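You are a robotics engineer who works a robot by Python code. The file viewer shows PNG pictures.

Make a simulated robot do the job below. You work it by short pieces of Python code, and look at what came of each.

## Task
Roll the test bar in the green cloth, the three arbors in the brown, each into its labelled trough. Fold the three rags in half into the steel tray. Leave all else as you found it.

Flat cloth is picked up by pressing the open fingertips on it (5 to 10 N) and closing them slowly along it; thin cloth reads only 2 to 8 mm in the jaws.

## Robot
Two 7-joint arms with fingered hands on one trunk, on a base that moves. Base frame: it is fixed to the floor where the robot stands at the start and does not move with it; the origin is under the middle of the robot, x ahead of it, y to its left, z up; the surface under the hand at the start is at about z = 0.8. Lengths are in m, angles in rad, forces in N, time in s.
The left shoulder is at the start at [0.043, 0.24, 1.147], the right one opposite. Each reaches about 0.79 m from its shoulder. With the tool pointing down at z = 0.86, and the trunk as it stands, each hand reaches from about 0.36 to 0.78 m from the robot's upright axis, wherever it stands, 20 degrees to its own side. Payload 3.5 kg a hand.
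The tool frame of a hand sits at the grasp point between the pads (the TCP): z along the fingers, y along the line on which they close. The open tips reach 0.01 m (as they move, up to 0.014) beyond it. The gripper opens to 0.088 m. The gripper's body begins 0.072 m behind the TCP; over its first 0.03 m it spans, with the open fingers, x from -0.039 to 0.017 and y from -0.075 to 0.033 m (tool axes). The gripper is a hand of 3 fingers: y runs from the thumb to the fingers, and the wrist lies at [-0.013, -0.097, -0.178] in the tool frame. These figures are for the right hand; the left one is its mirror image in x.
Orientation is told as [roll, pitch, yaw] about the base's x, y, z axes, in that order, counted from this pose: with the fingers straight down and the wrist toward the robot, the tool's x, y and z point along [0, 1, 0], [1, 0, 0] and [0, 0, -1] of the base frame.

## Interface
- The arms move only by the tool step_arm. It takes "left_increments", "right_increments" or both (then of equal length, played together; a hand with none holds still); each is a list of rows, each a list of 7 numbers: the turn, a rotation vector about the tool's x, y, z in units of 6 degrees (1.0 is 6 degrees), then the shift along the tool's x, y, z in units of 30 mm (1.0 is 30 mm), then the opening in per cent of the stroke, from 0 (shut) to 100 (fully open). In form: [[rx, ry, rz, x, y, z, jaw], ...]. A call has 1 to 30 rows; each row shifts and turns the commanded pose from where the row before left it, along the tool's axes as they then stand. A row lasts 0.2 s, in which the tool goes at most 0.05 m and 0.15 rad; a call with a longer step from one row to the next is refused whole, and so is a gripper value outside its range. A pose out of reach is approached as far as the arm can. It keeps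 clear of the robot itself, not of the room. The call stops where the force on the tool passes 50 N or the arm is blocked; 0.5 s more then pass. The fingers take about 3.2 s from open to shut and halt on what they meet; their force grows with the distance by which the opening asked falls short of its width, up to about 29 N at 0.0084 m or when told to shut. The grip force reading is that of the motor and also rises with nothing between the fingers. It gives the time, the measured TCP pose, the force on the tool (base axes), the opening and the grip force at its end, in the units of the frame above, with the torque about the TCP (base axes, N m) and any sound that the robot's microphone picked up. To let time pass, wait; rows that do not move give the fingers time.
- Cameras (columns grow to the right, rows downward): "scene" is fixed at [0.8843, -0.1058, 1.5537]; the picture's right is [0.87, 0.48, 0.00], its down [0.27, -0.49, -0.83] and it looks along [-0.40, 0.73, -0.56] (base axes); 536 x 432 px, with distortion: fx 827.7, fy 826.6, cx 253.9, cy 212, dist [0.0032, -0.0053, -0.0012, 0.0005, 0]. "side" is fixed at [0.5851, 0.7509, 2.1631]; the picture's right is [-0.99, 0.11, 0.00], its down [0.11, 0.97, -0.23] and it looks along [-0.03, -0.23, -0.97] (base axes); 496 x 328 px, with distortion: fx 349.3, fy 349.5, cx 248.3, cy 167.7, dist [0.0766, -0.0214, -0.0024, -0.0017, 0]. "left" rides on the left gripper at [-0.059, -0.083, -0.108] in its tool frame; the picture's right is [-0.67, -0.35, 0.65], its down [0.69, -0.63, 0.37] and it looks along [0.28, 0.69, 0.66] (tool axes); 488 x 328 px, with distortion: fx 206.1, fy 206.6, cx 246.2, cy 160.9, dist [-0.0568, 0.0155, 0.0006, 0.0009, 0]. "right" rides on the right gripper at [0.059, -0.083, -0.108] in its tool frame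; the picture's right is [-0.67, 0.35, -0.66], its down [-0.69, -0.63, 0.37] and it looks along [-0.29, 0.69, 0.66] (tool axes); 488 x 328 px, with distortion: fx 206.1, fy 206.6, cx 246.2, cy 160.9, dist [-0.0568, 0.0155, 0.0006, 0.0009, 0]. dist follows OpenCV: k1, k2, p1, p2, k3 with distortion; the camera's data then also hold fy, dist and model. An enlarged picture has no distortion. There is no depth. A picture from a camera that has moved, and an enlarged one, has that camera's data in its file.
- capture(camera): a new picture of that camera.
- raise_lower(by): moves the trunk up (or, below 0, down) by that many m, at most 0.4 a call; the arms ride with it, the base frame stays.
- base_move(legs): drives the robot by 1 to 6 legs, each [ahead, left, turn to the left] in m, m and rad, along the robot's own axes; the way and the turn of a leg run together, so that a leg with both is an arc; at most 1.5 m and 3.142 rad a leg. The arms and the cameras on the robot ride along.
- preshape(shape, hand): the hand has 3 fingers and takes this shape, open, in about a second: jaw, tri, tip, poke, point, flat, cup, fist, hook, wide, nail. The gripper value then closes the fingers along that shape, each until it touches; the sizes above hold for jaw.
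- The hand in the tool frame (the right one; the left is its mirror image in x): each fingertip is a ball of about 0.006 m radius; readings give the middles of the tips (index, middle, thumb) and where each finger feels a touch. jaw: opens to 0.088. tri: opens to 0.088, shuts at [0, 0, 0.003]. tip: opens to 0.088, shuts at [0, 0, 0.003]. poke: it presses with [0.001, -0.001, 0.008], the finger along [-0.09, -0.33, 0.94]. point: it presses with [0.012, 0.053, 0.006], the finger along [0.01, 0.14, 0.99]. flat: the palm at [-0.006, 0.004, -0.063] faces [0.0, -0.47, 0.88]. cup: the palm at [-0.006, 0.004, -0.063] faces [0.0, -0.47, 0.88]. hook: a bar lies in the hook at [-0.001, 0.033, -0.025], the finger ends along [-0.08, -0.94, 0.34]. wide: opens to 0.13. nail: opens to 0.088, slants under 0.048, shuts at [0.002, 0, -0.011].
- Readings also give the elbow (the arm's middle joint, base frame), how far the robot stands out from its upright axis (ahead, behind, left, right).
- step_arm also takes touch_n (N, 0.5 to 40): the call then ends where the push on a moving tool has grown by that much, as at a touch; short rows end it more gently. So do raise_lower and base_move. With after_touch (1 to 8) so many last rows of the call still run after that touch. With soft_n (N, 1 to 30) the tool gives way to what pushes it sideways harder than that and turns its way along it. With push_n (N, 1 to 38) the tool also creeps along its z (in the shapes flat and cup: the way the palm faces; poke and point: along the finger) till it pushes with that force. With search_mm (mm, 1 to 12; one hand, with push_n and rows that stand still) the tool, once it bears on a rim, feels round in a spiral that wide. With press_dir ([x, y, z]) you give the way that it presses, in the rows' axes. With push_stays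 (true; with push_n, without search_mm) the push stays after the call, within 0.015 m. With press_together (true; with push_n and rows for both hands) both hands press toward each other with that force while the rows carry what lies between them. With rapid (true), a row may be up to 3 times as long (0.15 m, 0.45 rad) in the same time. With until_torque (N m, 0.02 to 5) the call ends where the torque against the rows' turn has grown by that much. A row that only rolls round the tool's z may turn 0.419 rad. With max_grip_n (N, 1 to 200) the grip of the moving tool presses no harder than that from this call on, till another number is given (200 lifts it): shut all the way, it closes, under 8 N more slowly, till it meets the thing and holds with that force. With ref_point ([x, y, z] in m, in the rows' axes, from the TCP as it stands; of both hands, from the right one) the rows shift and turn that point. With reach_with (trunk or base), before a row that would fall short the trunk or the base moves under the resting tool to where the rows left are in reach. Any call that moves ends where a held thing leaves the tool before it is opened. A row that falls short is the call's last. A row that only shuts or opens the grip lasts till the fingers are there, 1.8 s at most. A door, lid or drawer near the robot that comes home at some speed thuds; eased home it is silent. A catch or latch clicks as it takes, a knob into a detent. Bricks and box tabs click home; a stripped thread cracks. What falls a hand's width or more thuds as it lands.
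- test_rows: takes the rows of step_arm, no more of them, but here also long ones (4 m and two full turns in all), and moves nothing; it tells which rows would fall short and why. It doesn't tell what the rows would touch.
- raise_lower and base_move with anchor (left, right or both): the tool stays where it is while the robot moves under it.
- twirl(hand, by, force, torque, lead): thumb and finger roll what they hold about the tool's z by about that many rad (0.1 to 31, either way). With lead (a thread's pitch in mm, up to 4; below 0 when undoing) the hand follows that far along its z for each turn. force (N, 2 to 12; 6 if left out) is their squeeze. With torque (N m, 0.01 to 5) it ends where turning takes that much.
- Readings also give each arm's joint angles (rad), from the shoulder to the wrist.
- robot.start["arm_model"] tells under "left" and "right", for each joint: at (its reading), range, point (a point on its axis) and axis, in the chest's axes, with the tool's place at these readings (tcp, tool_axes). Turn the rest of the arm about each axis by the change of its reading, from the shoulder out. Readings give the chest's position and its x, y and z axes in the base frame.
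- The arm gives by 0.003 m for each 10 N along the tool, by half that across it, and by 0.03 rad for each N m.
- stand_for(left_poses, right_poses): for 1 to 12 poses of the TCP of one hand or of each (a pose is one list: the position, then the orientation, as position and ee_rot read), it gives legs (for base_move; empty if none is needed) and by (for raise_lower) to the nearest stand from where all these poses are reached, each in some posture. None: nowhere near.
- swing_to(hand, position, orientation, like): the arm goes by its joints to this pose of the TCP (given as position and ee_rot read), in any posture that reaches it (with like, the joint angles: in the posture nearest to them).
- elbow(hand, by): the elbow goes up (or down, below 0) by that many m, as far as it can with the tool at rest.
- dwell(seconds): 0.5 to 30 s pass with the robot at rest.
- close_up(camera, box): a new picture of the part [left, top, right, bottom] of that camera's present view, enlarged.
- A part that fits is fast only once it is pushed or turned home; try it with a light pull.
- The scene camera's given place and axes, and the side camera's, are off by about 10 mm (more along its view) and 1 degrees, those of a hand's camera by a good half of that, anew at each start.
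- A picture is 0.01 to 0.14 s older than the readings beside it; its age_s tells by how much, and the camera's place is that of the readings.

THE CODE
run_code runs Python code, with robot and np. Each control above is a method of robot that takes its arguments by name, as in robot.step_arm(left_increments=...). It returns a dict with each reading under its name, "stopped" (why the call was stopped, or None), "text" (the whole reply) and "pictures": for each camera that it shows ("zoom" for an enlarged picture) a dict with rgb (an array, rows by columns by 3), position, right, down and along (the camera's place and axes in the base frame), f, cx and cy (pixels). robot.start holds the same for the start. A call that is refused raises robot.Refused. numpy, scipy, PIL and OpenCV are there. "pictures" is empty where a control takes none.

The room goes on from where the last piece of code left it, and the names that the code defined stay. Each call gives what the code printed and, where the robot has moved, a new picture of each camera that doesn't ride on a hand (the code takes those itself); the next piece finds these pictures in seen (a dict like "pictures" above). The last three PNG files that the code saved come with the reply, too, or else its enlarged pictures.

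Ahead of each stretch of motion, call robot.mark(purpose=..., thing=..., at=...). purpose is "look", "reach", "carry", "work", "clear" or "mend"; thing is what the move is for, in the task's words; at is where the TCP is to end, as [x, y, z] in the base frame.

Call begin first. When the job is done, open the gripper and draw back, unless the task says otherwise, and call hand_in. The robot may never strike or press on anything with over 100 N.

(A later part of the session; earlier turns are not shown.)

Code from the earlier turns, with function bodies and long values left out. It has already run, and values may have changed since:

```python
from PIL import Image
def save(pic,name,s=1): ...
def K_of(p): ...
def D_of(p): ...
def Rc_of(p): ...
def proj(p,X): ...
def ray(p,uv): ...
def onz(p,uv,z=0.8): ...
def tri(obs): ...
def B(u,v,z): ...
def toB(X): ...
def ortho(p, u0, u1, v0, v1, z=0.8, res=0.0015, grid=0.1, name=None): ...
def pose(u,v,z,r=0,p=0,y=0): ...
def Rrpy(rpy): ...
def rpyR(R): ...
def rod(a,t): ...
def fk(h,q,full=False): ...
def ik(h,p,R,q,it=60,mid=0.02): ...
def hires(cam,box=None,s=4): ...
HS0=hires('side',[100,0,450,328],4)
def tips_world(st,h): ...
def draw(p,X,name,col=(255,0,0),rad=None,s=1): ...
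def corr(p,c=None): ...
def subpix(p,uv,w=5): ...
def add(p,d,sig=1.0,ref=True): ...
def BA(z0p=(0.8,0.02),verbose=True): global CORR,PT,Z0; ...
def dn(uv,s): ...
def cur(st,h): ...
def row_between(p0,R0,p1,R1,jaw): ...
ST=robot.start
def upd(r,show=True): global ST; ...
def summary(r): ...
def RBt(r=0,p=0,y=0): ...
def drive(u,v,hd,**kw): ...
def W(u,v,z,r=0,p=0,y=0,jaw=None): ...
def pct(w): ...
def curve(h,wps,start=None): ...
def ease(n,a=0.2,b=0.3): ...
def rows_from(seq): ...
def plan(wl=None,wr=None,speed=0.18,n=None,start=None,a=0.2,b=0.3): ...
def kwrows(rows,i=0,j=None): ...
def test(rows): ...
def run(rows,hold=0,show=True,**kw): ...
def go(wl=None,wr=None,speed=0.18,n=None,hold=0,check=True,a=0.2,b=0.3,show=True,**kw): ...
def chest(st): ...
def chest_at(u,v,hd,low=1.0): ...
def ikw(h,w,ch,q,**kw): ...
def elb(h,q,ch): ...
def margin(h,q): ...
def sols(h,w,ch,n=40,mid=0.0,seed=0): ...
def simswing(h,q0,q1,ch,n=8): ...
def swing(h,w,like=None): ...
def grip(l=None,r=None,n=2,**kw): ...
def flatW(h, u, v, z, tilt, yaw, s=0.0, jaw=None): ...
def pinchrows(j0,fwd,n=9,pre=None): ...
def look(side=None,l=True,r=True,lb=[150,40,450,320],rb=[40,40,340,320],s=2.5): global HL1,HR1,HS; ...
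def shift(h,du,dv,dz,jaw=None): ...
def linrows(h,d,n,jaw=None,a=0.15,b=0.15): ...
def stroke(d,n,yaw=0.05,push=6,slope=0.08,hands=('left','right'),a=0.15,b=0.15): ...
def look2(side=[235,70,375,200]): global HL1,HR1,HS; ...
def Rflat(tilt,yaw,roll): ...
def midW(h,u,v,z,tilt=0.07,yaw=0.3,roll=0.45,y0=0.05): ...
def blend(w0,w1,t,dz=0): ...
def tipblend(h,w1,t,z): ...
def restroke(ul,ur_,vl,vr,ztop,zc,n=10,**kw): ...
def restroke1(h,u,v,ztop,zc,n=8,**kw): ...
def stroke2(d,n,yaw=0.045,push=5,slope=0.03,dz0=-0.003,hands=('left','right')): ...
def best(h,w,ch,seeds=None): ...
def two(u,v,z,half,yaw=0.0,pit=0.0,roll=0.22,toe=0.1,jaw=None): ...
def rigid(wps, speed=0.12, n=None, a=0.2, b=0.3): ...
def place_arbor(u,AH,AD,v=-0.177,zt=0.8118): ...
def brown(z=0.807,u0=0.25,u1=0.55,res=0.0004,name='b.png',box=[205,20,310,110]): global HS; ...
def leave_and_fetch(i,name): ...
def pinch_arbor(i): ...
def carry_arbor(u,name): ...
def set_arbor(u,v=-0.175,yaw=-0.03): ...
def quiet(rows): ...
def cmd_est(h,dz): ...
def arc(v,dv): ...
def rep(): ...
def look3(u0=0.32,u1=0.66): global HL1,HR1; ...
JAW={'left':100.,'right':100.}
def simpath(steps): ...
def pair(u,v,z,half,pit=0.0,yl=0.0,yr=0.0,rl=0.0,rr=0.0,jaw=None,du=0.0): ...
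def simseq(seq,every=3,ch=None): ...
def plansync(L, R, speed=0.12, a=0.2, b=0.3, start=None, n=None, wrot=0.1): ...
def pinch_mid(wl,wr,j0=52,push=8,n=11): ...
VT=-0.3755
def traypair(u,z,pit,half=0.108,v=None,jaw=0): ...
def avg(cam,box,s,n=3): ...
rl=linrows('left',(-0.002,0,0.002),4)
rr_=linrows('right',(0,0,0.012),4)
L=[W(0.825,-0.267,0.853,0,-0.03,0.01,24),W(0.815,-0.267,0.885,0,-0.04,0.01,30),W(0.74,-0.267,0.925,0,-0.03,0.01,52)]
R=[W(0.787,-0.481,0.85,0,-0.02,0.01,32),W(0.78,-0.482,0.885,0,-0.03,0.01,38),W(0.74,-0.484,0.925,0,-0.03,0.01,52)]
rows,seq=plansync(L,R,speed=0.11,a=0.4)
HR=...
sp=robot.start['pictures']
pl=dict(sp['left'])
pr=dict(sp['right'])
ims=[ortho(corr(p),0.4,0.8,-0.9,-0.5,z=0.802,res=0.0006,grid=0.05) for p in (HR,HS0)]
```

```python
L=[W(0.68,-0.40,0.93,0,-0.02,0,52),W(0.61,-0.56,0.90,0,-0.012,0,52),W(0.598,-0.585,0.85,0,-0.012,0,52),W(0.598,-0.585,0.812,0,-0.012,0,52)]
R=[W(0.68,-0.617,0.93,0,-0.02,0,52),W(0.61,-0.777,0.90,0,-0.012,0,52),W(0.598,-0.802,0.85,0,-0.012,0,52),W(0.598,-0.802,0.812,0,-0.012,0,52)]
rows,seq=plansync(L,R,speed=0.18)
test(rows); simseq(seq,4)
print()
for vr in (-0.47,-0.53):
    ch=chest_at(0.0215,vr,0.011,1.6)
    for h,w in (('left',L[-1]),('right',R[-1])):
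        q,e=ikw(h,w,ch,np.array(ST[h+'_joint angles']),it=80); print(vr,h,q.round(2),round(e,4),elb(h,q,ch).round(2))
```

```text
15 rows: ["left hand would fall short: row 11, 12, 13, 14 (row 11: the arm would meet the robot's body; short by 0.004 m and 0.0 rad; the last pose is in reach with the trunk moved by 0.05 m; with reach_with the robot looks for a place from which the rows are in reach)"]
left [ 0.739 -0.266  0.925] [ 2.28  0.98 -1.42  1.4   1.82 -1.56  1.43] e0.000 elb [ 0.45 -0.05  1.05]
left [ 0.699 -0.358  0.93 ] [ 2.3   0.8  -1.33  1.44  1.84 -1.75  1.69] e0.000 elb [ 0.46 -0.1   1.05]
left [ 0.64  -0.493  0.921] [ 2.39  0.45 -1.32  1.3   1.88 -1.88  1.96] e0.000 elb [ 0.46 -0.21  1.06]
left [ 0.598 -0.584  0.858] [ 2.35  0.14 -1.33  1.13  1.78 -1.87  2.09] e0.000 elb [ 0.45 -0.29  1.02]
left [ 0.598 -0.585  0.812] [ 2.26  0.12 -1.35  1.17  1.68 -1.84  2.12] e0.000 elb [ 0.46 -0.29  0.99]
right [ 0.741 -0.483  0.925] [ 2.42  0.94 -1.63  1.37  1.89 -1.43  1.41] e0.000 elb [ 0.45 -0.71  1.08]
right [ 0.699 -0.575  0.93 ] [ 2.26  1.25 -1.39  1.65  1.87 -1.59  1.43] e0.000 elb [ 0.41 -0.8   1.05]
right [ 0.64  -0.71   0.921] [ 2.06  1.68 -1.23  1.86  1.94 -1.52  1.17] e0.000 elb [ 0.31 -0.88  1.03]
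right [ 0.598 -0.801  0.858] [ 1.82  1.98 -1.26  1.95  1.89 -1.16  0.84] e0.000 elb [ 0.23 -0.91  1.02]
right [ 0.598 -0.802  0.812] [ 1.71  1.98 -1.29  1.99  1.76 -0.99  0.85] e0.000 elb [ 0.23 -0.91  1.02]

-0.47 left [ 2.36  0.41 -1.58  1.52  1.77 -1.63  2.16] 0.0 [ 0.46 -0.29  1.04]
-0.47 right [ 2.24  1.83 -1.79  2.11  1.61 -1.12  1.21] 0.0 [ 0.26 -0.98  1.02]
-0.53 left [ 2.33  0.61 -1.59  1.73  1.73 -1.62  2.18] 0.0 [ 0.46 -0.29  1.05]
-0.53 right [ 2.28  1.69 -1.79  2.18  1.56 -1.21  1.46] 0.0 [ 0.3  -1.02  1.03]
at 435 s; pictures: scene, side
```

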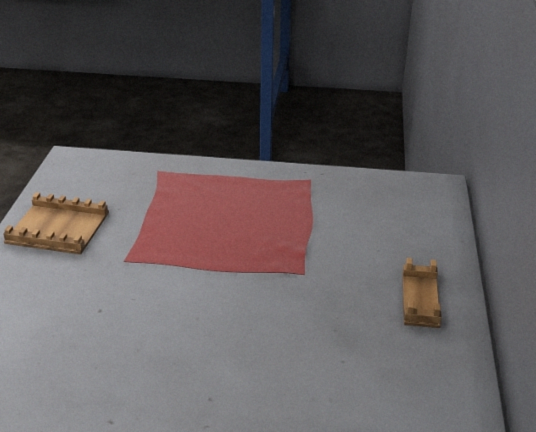

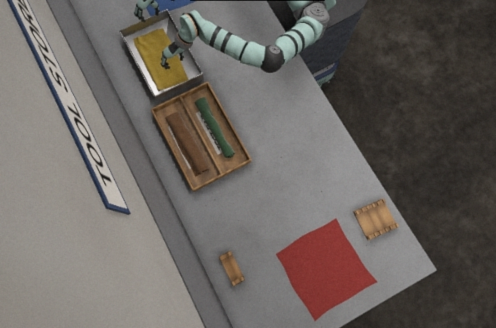

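```python
robot.mark(purpose='reach',thing='blue rag',at=B(0.602,-0.586,0.8138).tolist())
r=upd(robot.raise_lower(by=0.06))
L=[W(0.67,-0.40,0.965,0,-0.02,0,52),W(0.60,-0.555,0.925,0,-0.012,0,52),W(0.585,-0.585,0.895,0,-0.012,0,52)]
R=[W(0.67,-0.617,0.965,0,-0.02,0,52),W(0.60,-0.772,0.925,0,-0.012,0,52),W(0.585,-0.802,0.895,0,-0.012,0,52)]
rows,seq=plansync(L+[W(0.602,-0.586,0.81,0,-0.012,0,52)],R+[W(0.602,-0.803,0.81,0,-0.012,0,52)],speed=0.18)
ok=test(rows)
rows,seq=plansync(L,R,speed=0.18)
if ok and test(rows):
    r=run(rows,hold=1)
    HL=hires('left',None,2); HR=hires('right',None,2)
    save({'rgb':np.concatenate([HL['rgb'],HR['rgb']],1)},'a.png',0.8)
    ims=[ortho(corr(p),0.42,0.78,-0.88,-0.52,z=0.8025,res=0.0005,grid=0.05) for p in (HL,HR)]
    Image.fromarray(np.concatenate(ims,1)).save('b.png')
```

```text
t=436.2 stopped: None
  left pos [ 0.7415 -0.2665  0.983 ] rpy [ 0.003 -0.028  0.008] F [-0.3 -0.1 -0.3] T [0.01 0.08 0.04] w 0.0445 gf 0.1 q [ 1.96  0.82 -1.11  1.22  1.66 -1.67  1.35]
  right pos [ 0.7413 -0.4836  0.9819] rpy [-0.007 -0.024  0.015] F [-1.8 -2.6 -1. ] T [ 0.3  -0.32  0.16] w 0.0445 gf 0.0 q [ 2.04  0.81 -1.25  1.22  1.71 -1.6   1.35]
  base [ 0.0205 -0.3869] 0.011 chest [ 0.0938 -0.387   1.0126] pitch 0.33 [-0.103, 0.352]
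17 rows: ['every row is in reach']
14 rows: ['every row is in reach']
t=440.4 stopped: None
  left pos [ 0.5836 -0.5857  0.8973] rpy [ 0.002 -0.016  0.001] F [ 1.4  0.5 -1.9] T [-0.04  0.11 -0.09] w 0.0445 gf 0.1 q [ 2.15  0.08 -1.32  1.08  1.66 -1.81  2.04]
  right pos [ 0.5838 -0.802   0.8963] rpy [ 0.002 -0.019 -0.001] F [-0.6 -2.3 -1.4] T [ 0.42 -0.09  0.12] w 0.0445 gf 0.1 q [ 1.5   1.88 -1.17  1.92  1.77 -1.03  0.85]
  base [ 0.0206 -0.3869] 0.011 chest [ 0.0919 -0.3895  1.0126] pitch 0.328 [-0.103, 0.352]
  > left joints allow a turn about the tool's z of: [1.745, 0.0]
  > right joints allow a turn about the tool's z of: [1.571, -1.571]
at 440 s; pictures: scene, side, a.png, b.png
```

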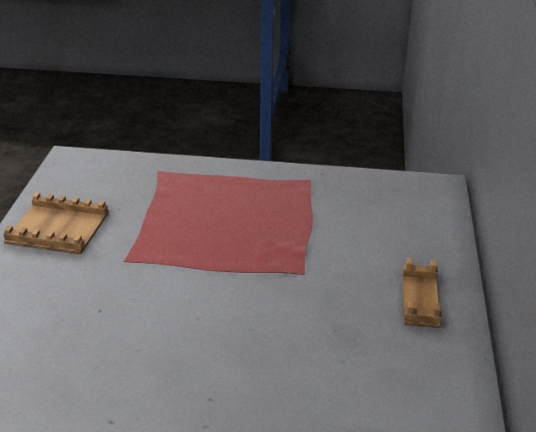

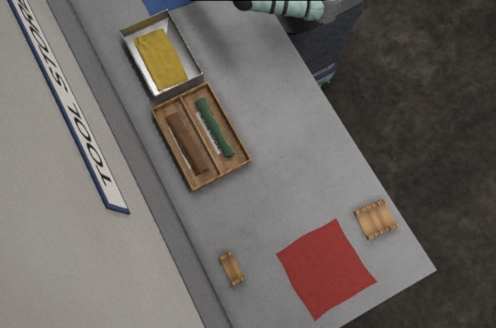

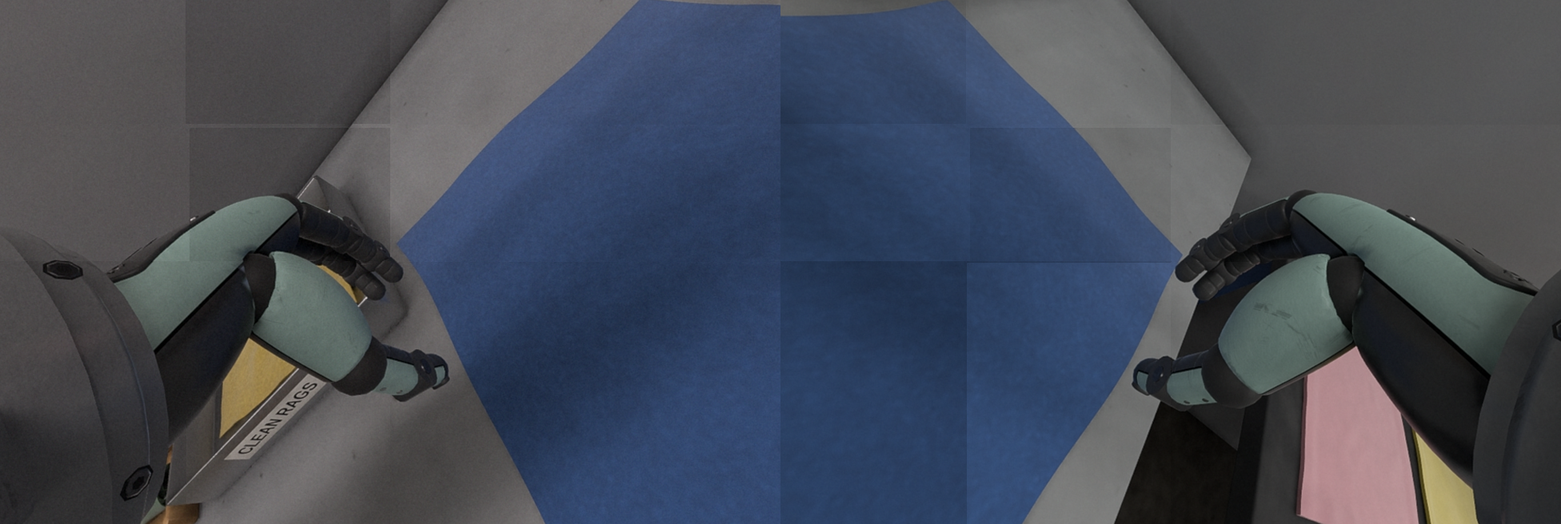

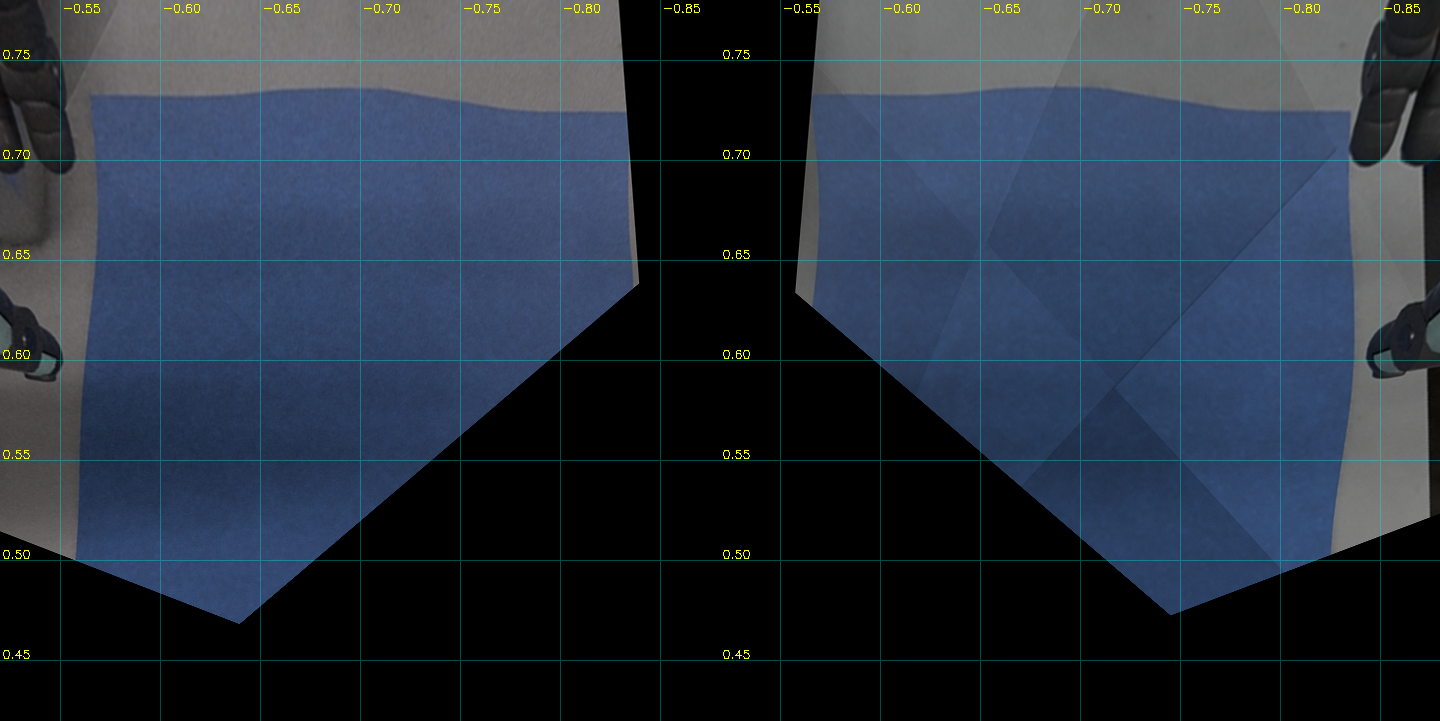

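```python
ortho(corr(pr),0.42,0.62,-0.88,-0.52,z=0.8025,res=0.0004,grid=0.02,name='b.png')
print(toB(onz(corr(pr),[dn(((1419-878),508),1.8),dn(((1508-878),526),1.8)],0.8025)).round(4))
```

```text
[[ 0.4631 -0.5512  0.8025]
 [ 0.4549 -0.8103  0.8025]]
at 440 s; pictures: b.png
```

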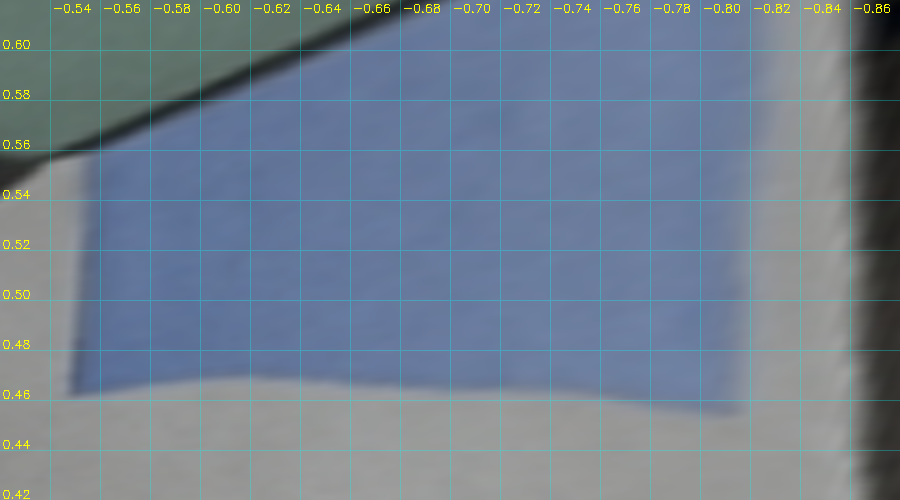

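```python
def pinch_mid(L,R,j0=52,push=8,n=11):
    rows,seq=plansync(L,R,speed=0.08)
    if not test(rows): return None
    r=run(rows,hold=1,show=False)
    for h in JAW: print(h,toB(tips_world(ST,h)).round(4).tolist())
    pre=[[0,0,0,0,0,0.0015/0.03,j0]]*2+[[0,0,0,0,0,0,j0]]*4
    r=run({h:pinchrows(j0,-0.0022,n=n,pre=pre) for h in JAW},push_n=push)
    for h in JAW: print(h,toB(tips_world(ST,h)).round(4).tolist())
    return r
def lookpinch(u0,u1,v0,v1):
    global HL,HR
    HL=hires('left',[150,0,488,328],2); HR=hires('right',[0,0,338,328],2)
    save({'rgb':np.concatenate([HL['rgb'],HR['rgb']],1)},'a.png')
    ims=[ortho(corr(p),u0,u1,v0,v1,z=0.8025,res=0.0005,grid=0.05) for p in (HL,HR)]
    Image.fromarray(np.concatenate(ims,1)).save('b.png')
L=[W(0.601,-0.586,0.85,0,-0.012,-0.02,52),W(0.6035,-0.586,0.8138,0,-0.012,-0.03,52)]
R=[W(0.594,-0.809,0.85,0,-0.012,-0.02,52),W(0.596,-0.811,0.8138,0,-0.012,-0.03,52)]
r=pinch_mid(L,R)
lookpinch(0.45,0.76,-0.88,-0.52)
```

```text
8 rows: ['every row is in reach']
left [[0.6315, -0.5923, 0.8105], [0.6324, -0.5774, 0.8098], [0.5737, -0.585, 0.8102]]
right [[0.6244, -0.8056, 0.8116], [0.6236, -0.8199, 0.8109], [0.5662, -0.8104, 0.8122]]
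t=445.1 stopped: stopped in row 8 (left hand): the held thing left the tool; the commanded pose is now the measured one
  left pos [ 0.6049 -0.5859  0.8109] rpy [-0.002 -0.016 -0.032] F [-1.6  1.7  2.7] T [-0.25 -0.23 -0.13] w 0.0385 gf 0.1 q [ 1.99  0.01 -1.38  0.99  1.44 -1.61  1.93]
  right pos [ 0.5957 -0.8104  0.8099] rpy [ 0.004 -0.014 -0.031] F [-3.4 -1.9  0.8] T [ 0.37 -0.73  0.02] w 0.0216 gf 3.6 q [ 1.33  1.78 -1.23  1.87  1.5  -0.81  0.93]
  base [ 0.0206 -0.3869] 0.011 chest [ 0.0914 -0.3891  1.0126] pitch 0.328 [-0.103, 0.351]
  > left joints allow a turn about the tool's z of: [1.571, 0.0]
  > right joints allow a turn about the tool's z of: [1.571, -1.92]
  > stopped in row 8 (left hand): the held thing left the tool; the commanded pose is now the measured one
left [[0.6349, -0.5916, 0.8072], [0.6302, -0.5786, 0.8073], [0.5815, -0.5851, 0.8078]]
right [[0.6099, -0.8063, 0.8072], [0.6122, -0.82, 0.8081], [0.5825, -0.8085, 0.8089]]
at 446 s; pictures: scene, side, a.png, b.png
```

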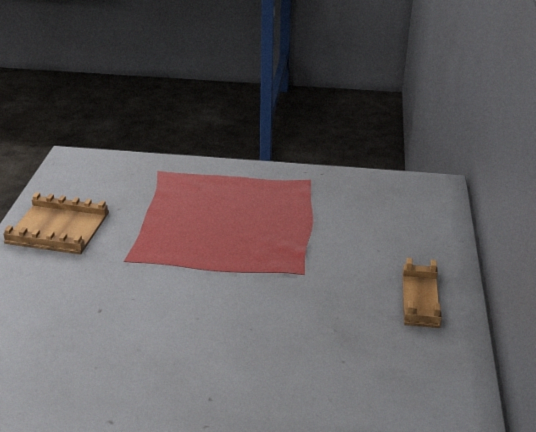

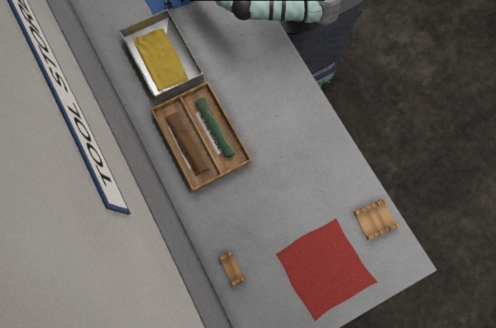

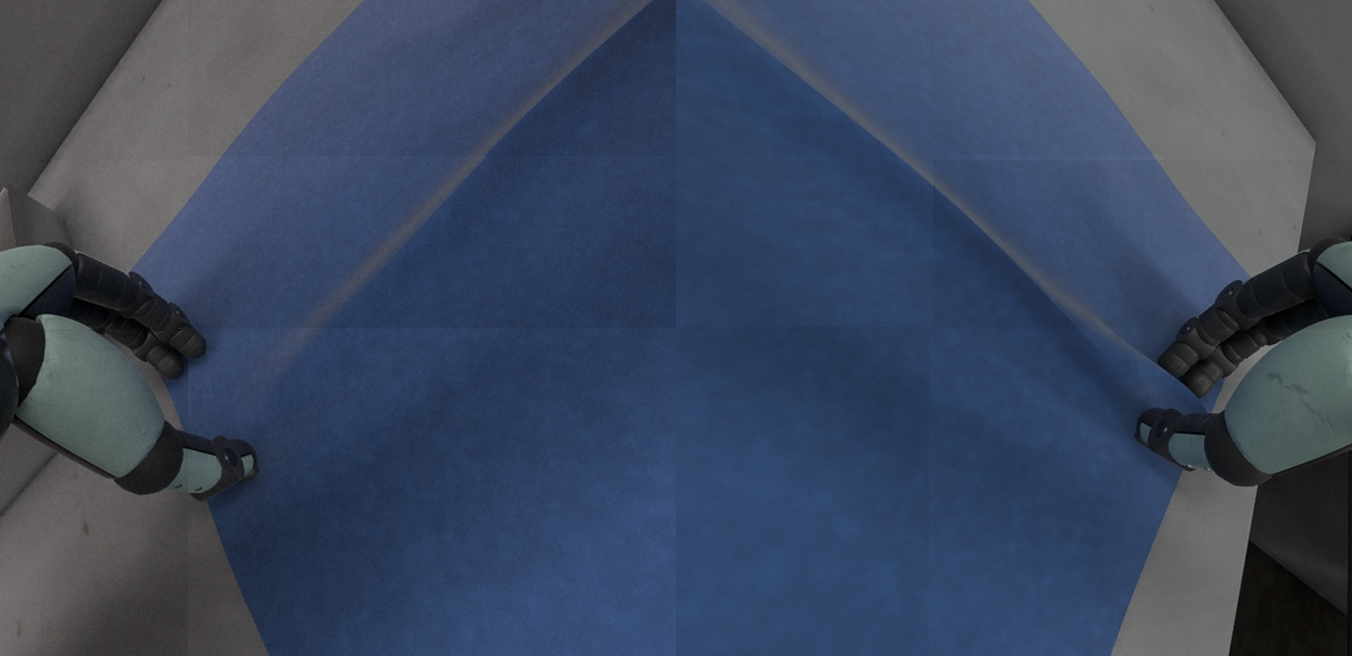

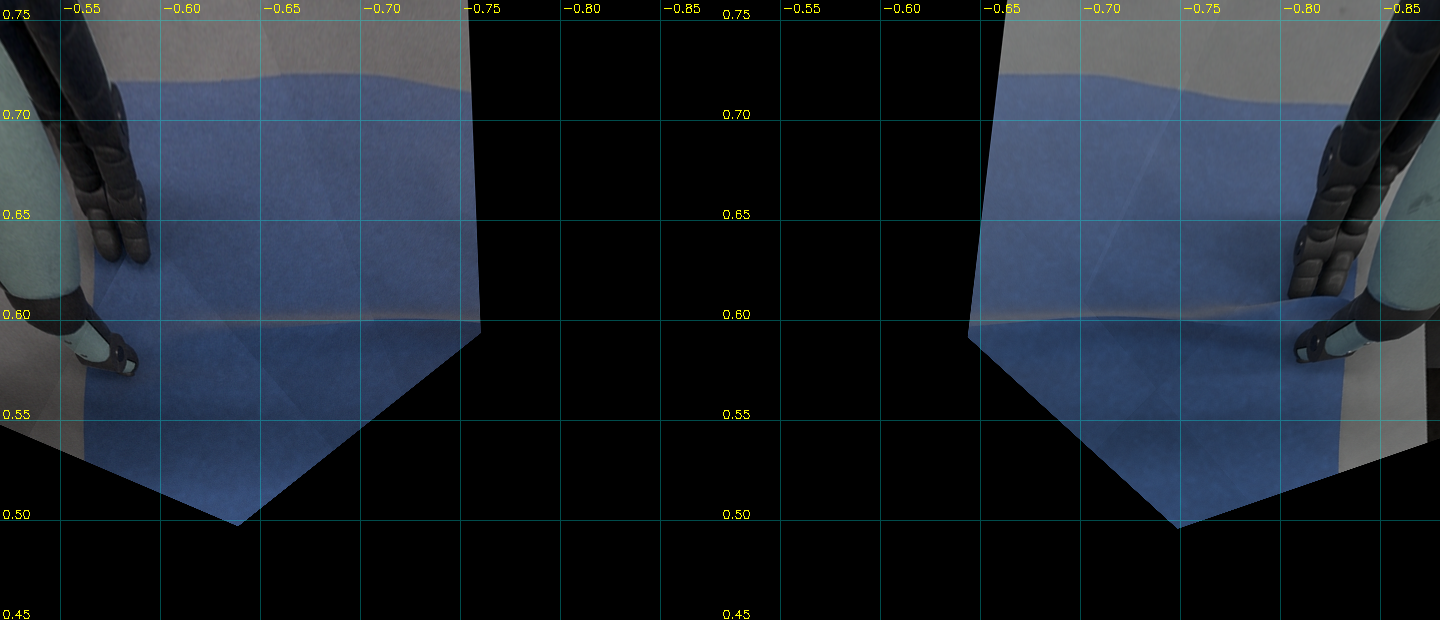

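```python
JAW['left']=44; JAW['right']=24
rows,seq=plan([W(0.603,-0.586,0.8195,0,-0.012,-0.03,48),W(0.592,-0.586,0.8195,0,-0.012,-0.03,50),W(0.590,-0.586,0.8135,0,-0.012,-0.03,50)],None,n=5)
if test(rows):
    r=run(rows,hold=1); print(toB(tips_world(ST,'left')).round(4).tolist())
    jl=[50]*5+list(np.linspace(50,0,11)[1:])+[0,0,0]
    jr=[24]*9+list(np.linspace(24,0,7)[1:])+[0,0,0]
    e=0.0002/0.03
    Lr=[[0,0,0,0,-e if 4<i<15 else 0,0.0015/0.03 if i<2 else 0,float(j)] for i,j in enumerate(jl)]
    Rr=[[0,0,0,0,e if 4<i<15 else 0,0.001/0.03 if i<2 else 0,float(j)] for i,j in enumerate(jr)]
    r=run({'left':Lr,'right':Rr},push_n=8)
    for h in JAW: print(h,toB(tips_world(ST,h)).round(4).tolist())
    lookpinch(0.45,0.76,-0.88,-0.52)
```

```text
5 rows: ['every row is in reach']
t=447.3 stopped: None
  left pos [ 0.5887 -0.586   0.8114] rpy [-0.002 -0.014 -0.032] F [ 1.4  1.6 -1.1] T [-0.26  0.16 -0.16] w 0.0445 gf 0.1 q [ 1.99  0.03 -1.39  1.07  1.46 -1.66  2.  ]
  right pos [ 0.5954 -0.8106  0.8106] rpy [ 0.004 -0.014 -0.032] F [-3.2 -2.   2.4] T [ 0.34 -0.69  0.02] w 0.0191 gf 0.3 q [ 1.34  1.78 -1.23  1.87  1.51 -0.82  0.93]
  base [ 0.0206 -0.3869] 0.011 chest [ 0.0915 -0.389   1.0127] pitch 0.328 [-0.103, 0.351]
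  > left joints allow a turn about the tool's z of: [1.745, 0.0]
[[0.6163, -0.5917, 0.8089], [0.6174, -0.5775, 0.8083], [0.5599, -0.5848, 0.8088]]
t=454.1 stopped: None
  left pos [ 0.5871 -0.5861  0.8093] rpy [-0.005 -0.019 -0.032] F [ 2.  -2.2  8.4] T [-0.07  0.04 -0.07] w 0.0065 gf 29.0 q [ 1.98  0.03 -1.39  1.07  1.44 -1.66  2.01]
  right pos [ 0.5971 -0.8099  0.8096] rpy [ 0.005 -0.017 -0.032] F [-2.2 -4.2 10.6] T [ 0.47 -0.2   0.25] w 0.0061 gf 29.0 q [ 1.33  1.77 -1.23  1.86  1.5  -0.81  0.93]
  base [ 0.0206 -0.3869] 0.011 chest [ 0.0893 -0.3885  1.013 ] pitch 0.325 [-0.103, 0.351]
  > left joints allow a turn about the tool's z of: [1.745, 0.0]
  > right joints allow a turn about the tool's z of: [1.571, -1.92]
left [[0.5947, -0.5909, 0.8073], [0.5959, -0.5773, 0.8067], [0.583, -0.5874, 0.8084]]
right [[0.605, -0.8058, 0.807], [0.6051, -0.8178, 0.8075], [0.593, -0.8089, 0.8096]]
at 454 s; pictures: scene, side, a.png, b.png
```

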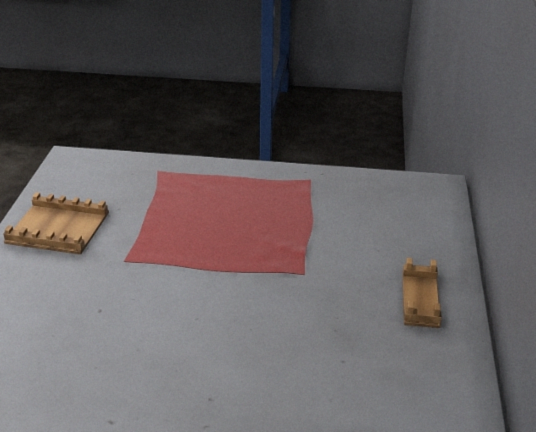

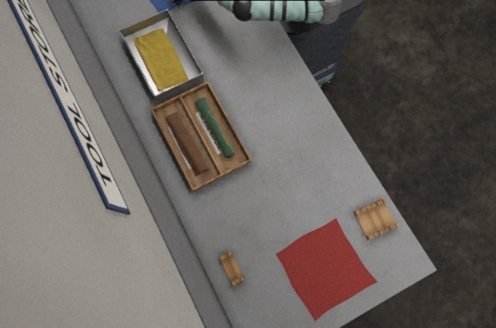

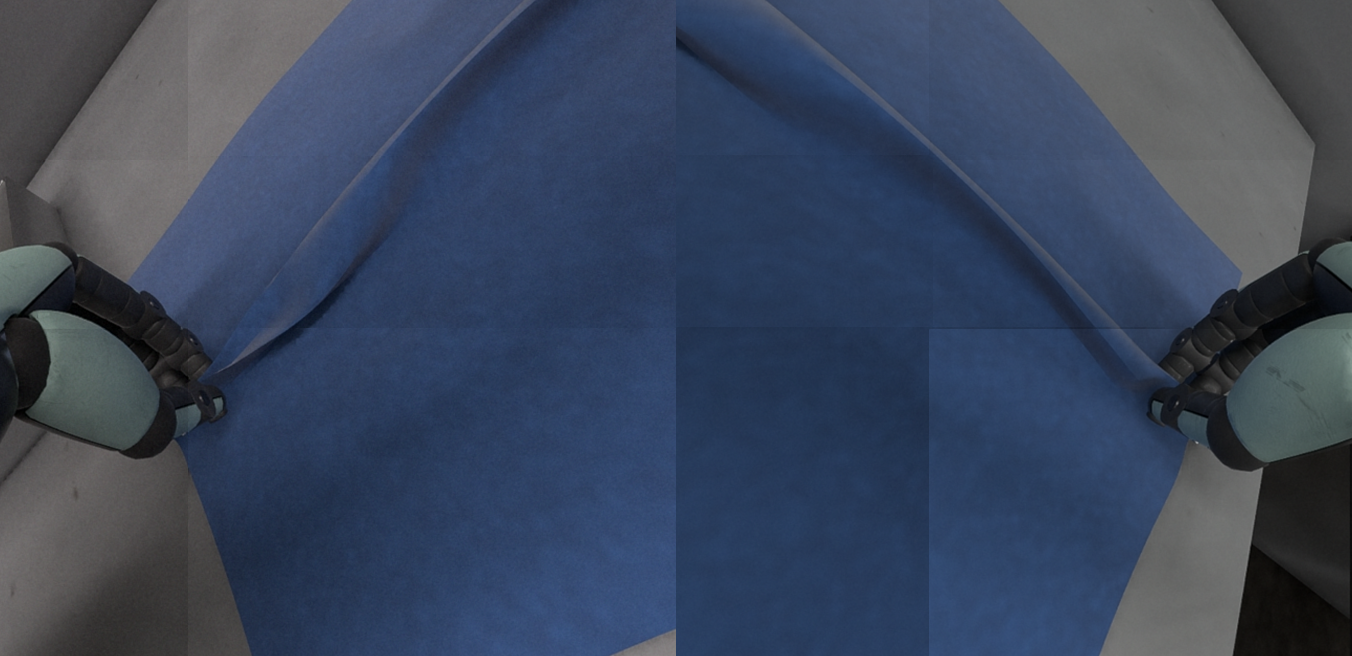

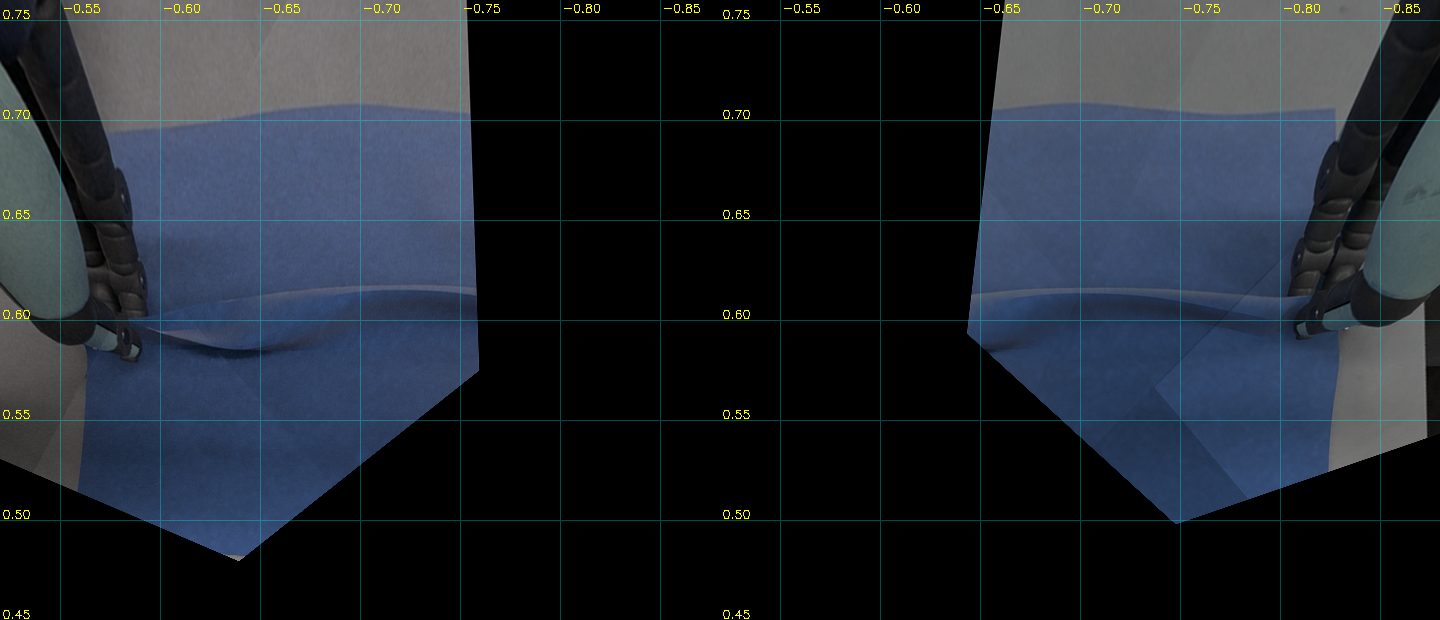

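```python
robot.mark(purpose='carry',thing='blue rag',at=B(0.72,-0.263,0.835).tolist())
def tp(u,z,pit,half=0.1125,v=None,jaw=0,yaw=0.012): return pair(u,VT if v is None else v,z,half,pit,yaw,yaw,jaw=jaw,du=-0.0016)
L=[W(0.588,-0.586,0.865,0,-0.03,-0.03,0),W(0.60,-0.58,0.95,0,-0.1,-0.02,0),W(0.65,-0.50,0.995,0,-0.18,-0.01,0),tp(0.76,0.995,-0.3,v=-0.42)[0],tp(0.825,0.975,-0.38)[0]]
R=[W(0.597,-0.810,0.865,0,-0.03,-0.03,0),W(0.607,-0.8045,0.95,0,-0.1,-0.02,0),W(0.655,-0.7247,0.995,0,-0.18,-0.01,0),tp(0.76,0.995,-0.3,v=-0.42)[1],tp(0.825,0.975,-0.38)[1]]
rows,seq=plansync(L,R,speed=0.14,a=0.25,start={h:cmd_est(h,-0.003) for h in JAW})
if test(rows):
    r=run(rows,hold=3)
    HL=hires('left',None,1.5); HR=hires('right',None,1.5)
    save({'rgb':np.concatenate([HL['rgb'],HR['rgb']],1)},'a.png')
    HS=hires('side',[100,0,215,105],6); save(HS,'c.png',1.6)
```

```text
27 rows: ['every row is in reach']
t=461.1 stopped: None
  left pos [ 0.8251 -0.2632  0.9731] rpy [ 0.005 -0.372  0.011] F [ 0.1  0.1 -0.3] T [-0.12 -0.03 -0.12] w 0.0059 gf 28.6 q [ 1.86  0.73 -1.09  1.09  1.14 -1.26  1.24]
  right pos [ 0.8283 -0.4877  0.9719] rpy [-0.003 -0.375  0.013] F [-0.8 -1.1  0.3] T [0.17 0.05 0.09] w 0.0 gf 29.5 q [ 1.9   0.72 -1.15  1.08  1.16 -1.22  1.26]
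  base [ 0.0206 -0.3869] 0.011 chest [ 0.0935 -0.3871  1.0125] pitch 0.33 [-0.103, 0.351]
  > left joints allow a turn about the tool's z of: [1.047, -0.873]
  > right joints allow a turn about the tool's z of: [0.873, -1.047]
at 461 s; pictures: scene, side, a.png, c.png
```

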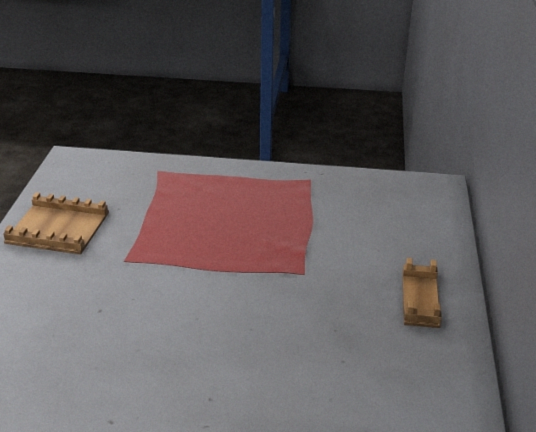

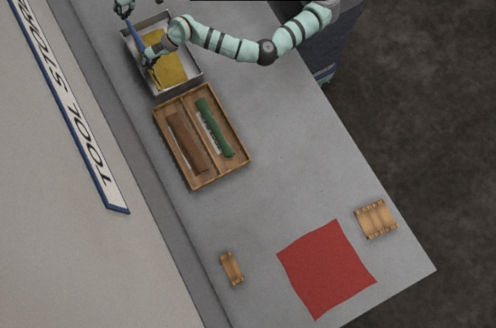

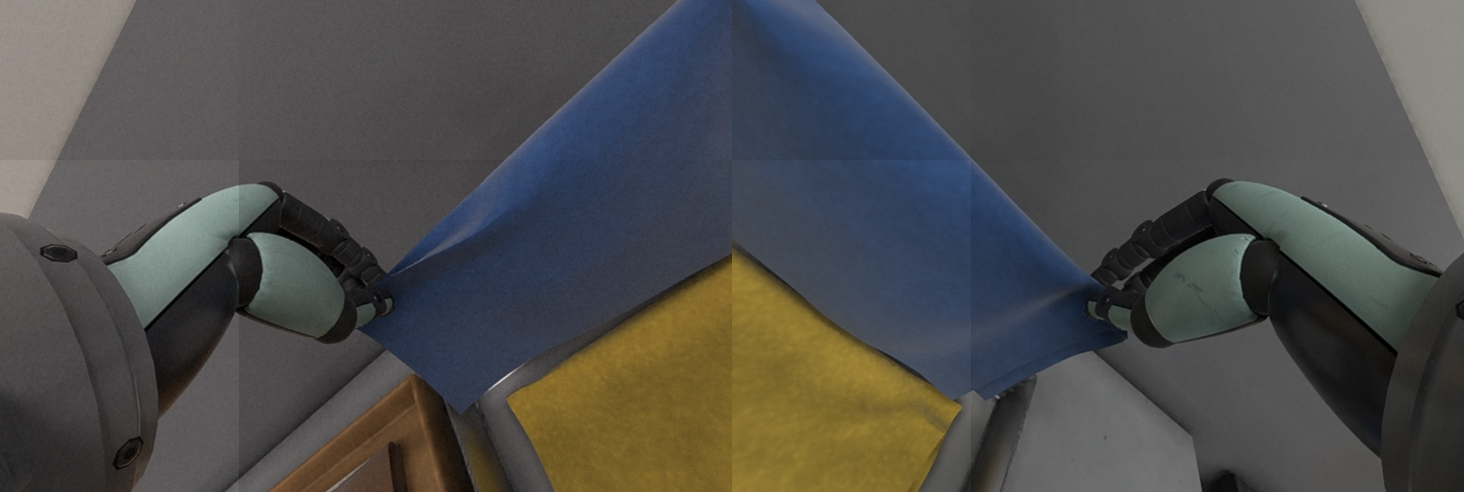

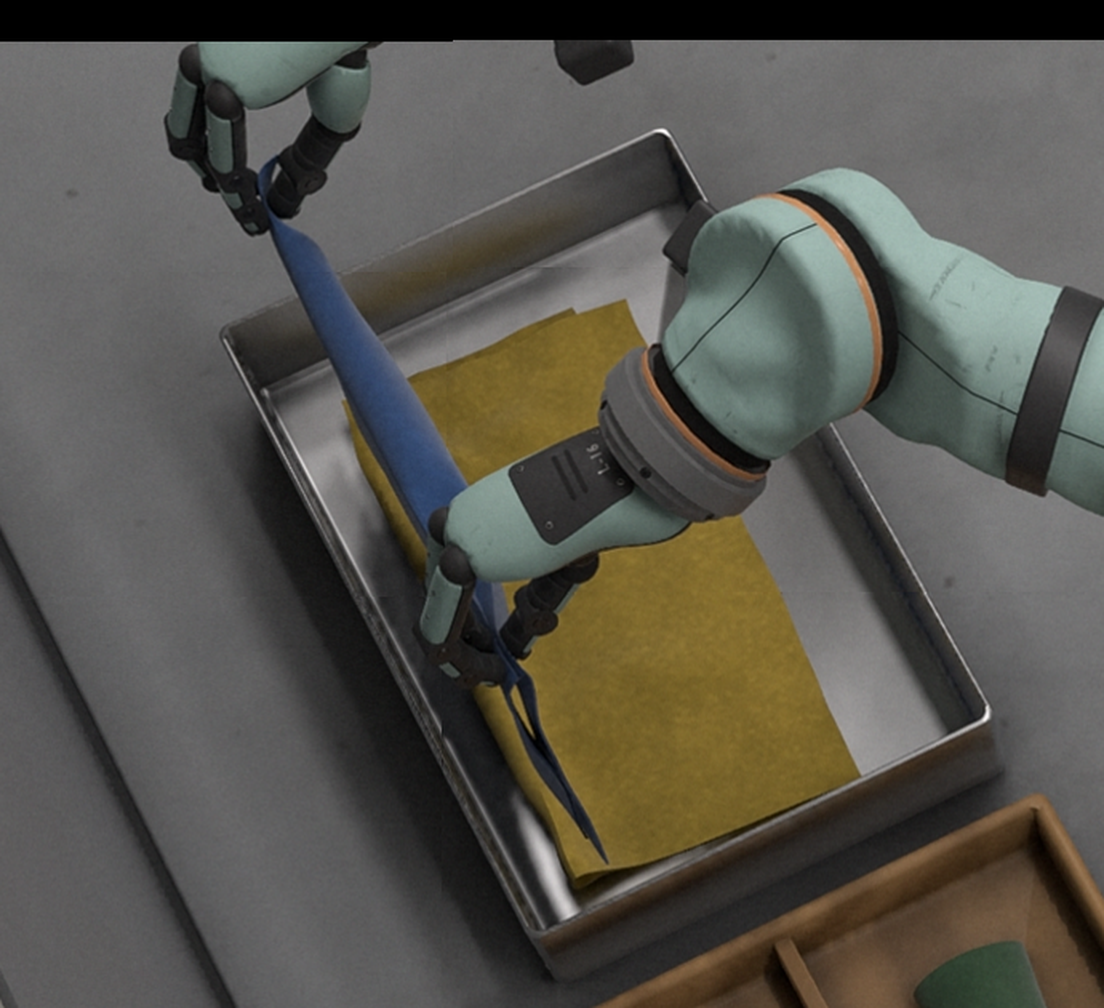

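```python
cS=corr(HS); cL=corr(HL); cR=corr(HR)
X,e=tri([(cS,dn((607,863),1.6)),(cL,(461,414))]); print('near-left',toB(X).round(3),e)
for z in (0.85,0.86,0.87): print('far-left',toB(onz(cS,[dn((586,838),1.6)],z)).round(3))
for z in (0.85,0.86,0.87): print('right',toB(onz(cR,[(958-732,400),(986-732,400)],z)).round(3).tolist())
for h in JAW: print(h,toB(tips_world(ST,h)).round(4).tolist())
z=hires('right',[130,160,280,290],6); save(z,'a.png')
```

```text
near-left [ 0.829 -0.224  0.858] [array([0.2, 0. ]), array([-0. , -0.2])]
far-left [[ 0.833 -0.242  0.85 ]]
far-left [[ 0.832 -0.237  0.86 ]]
far-left [[ 0.832 -0.231  0.87 ]]
right [[0.827, -0.49, 0.85], [0.837, -0.507, 0.85]]
right [[0.821, -0.487, 0.86], [0.83, -0.503, 0.86]]
right [[0.814, -0.484, 0.87], [0.824, -0.499, 0.87]]
left [[0.8332, -0.2666, 0.9738], [0.8338, -0.254, 0.9737], [0.8216, -0.2647, 0.9709]]
right [[0.8374, -0.4833, 0.9706], [0.8332, -0.4999, 0.9703], [0.8255, -0.4874, 0.969]]
at 461 s; pictures: a.png
```

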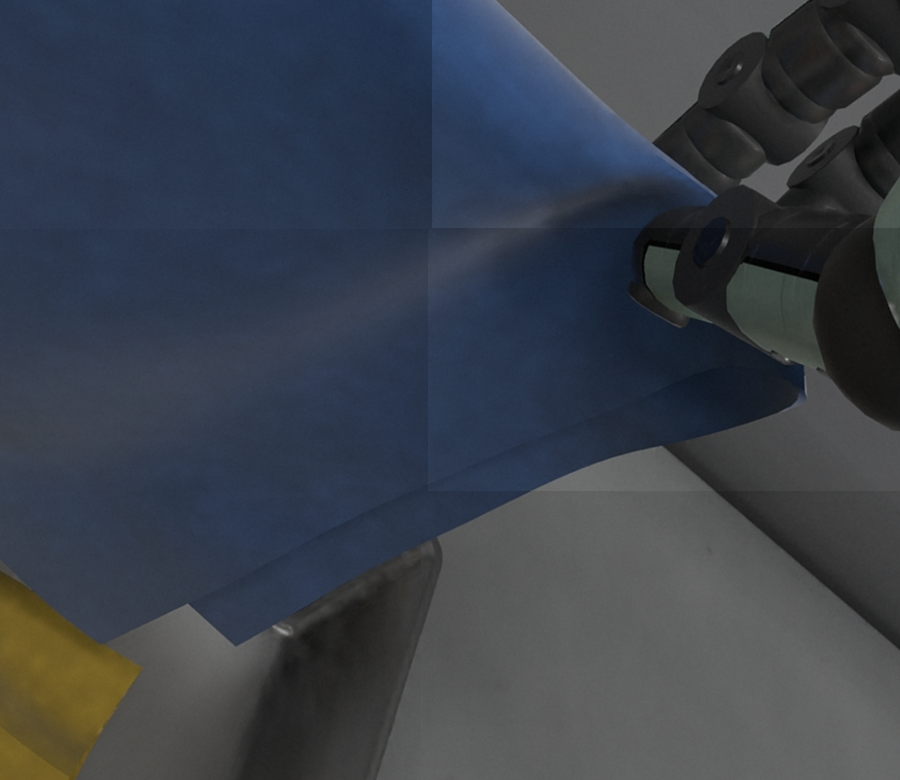

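```python
VB=-0.380
pts=[(0.846,0.948,-0.45),(0.85,0.929,-0.46),(0.825,0.919,-0.43),(0.79,0.898,-0.38),(0.755,0.866,-0.3),(0.731,0.842,-0.23),(0.722,0.834,-0.2)]
PP=[tp(*p,v=VB) for p in pts]
rows,seq=plansync([p[0] for p in PP],[p[1] for p in PP],speed=0.08)
if test(rows):
    r=run(rows,hold=2)
    HL=hires('left',None,1.5); HR=hires('right',None,1.5)
    save({'rgb':np.concatenate([HL['rgb'],HR['rgb']],1)},'a.png')
    HS=hires('side',[110,0,215,105],6); save(HS,'c.png',1.6)
    ortho(corr(HS),0.65,0.89,-0.56,-0.2,z=0.813,res=0.0004,grid=0.02,name='b.png')
```

```text
20 rows: ['every row is in reach']
t=465.7 stopped: None
  left pos [ 0.7188 -0.2679  0.8337] rpy [-0.    -0.199  0.011] F [ 0.8  0.9 -1.4] T [-0.12 -0.08 -0.16] w 0.0059 gf 29.1 q [ 1.59  0.87 -1.13  1.61  1.12 -1.46  1.62]
  right pos [ 0.7227 -0.4931  0.8331] rpy [ 0.002 -0.204  0.013] F [ 0.1 -1.4 -0.4] T [ 0.44 -0.12  0.15] w 0.0 gf 29.2 q [ 1.66  0.89 -1.23  1.61  1.12 -1.39  1.65]
  base [ 0.0206 -0.3869] 0.011 chest [ 0.0927 -0.387   1.0133] pitch 0.328 [-0.103, 0.351]
  > left joints allow a turn about the tool's z of: [1.92, -1.222]
  > right joints allow a turn about the tool's z of: [1.222, -1.92]
at 466 s; pictures: scene, side, a.png, c.png, b.png
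```

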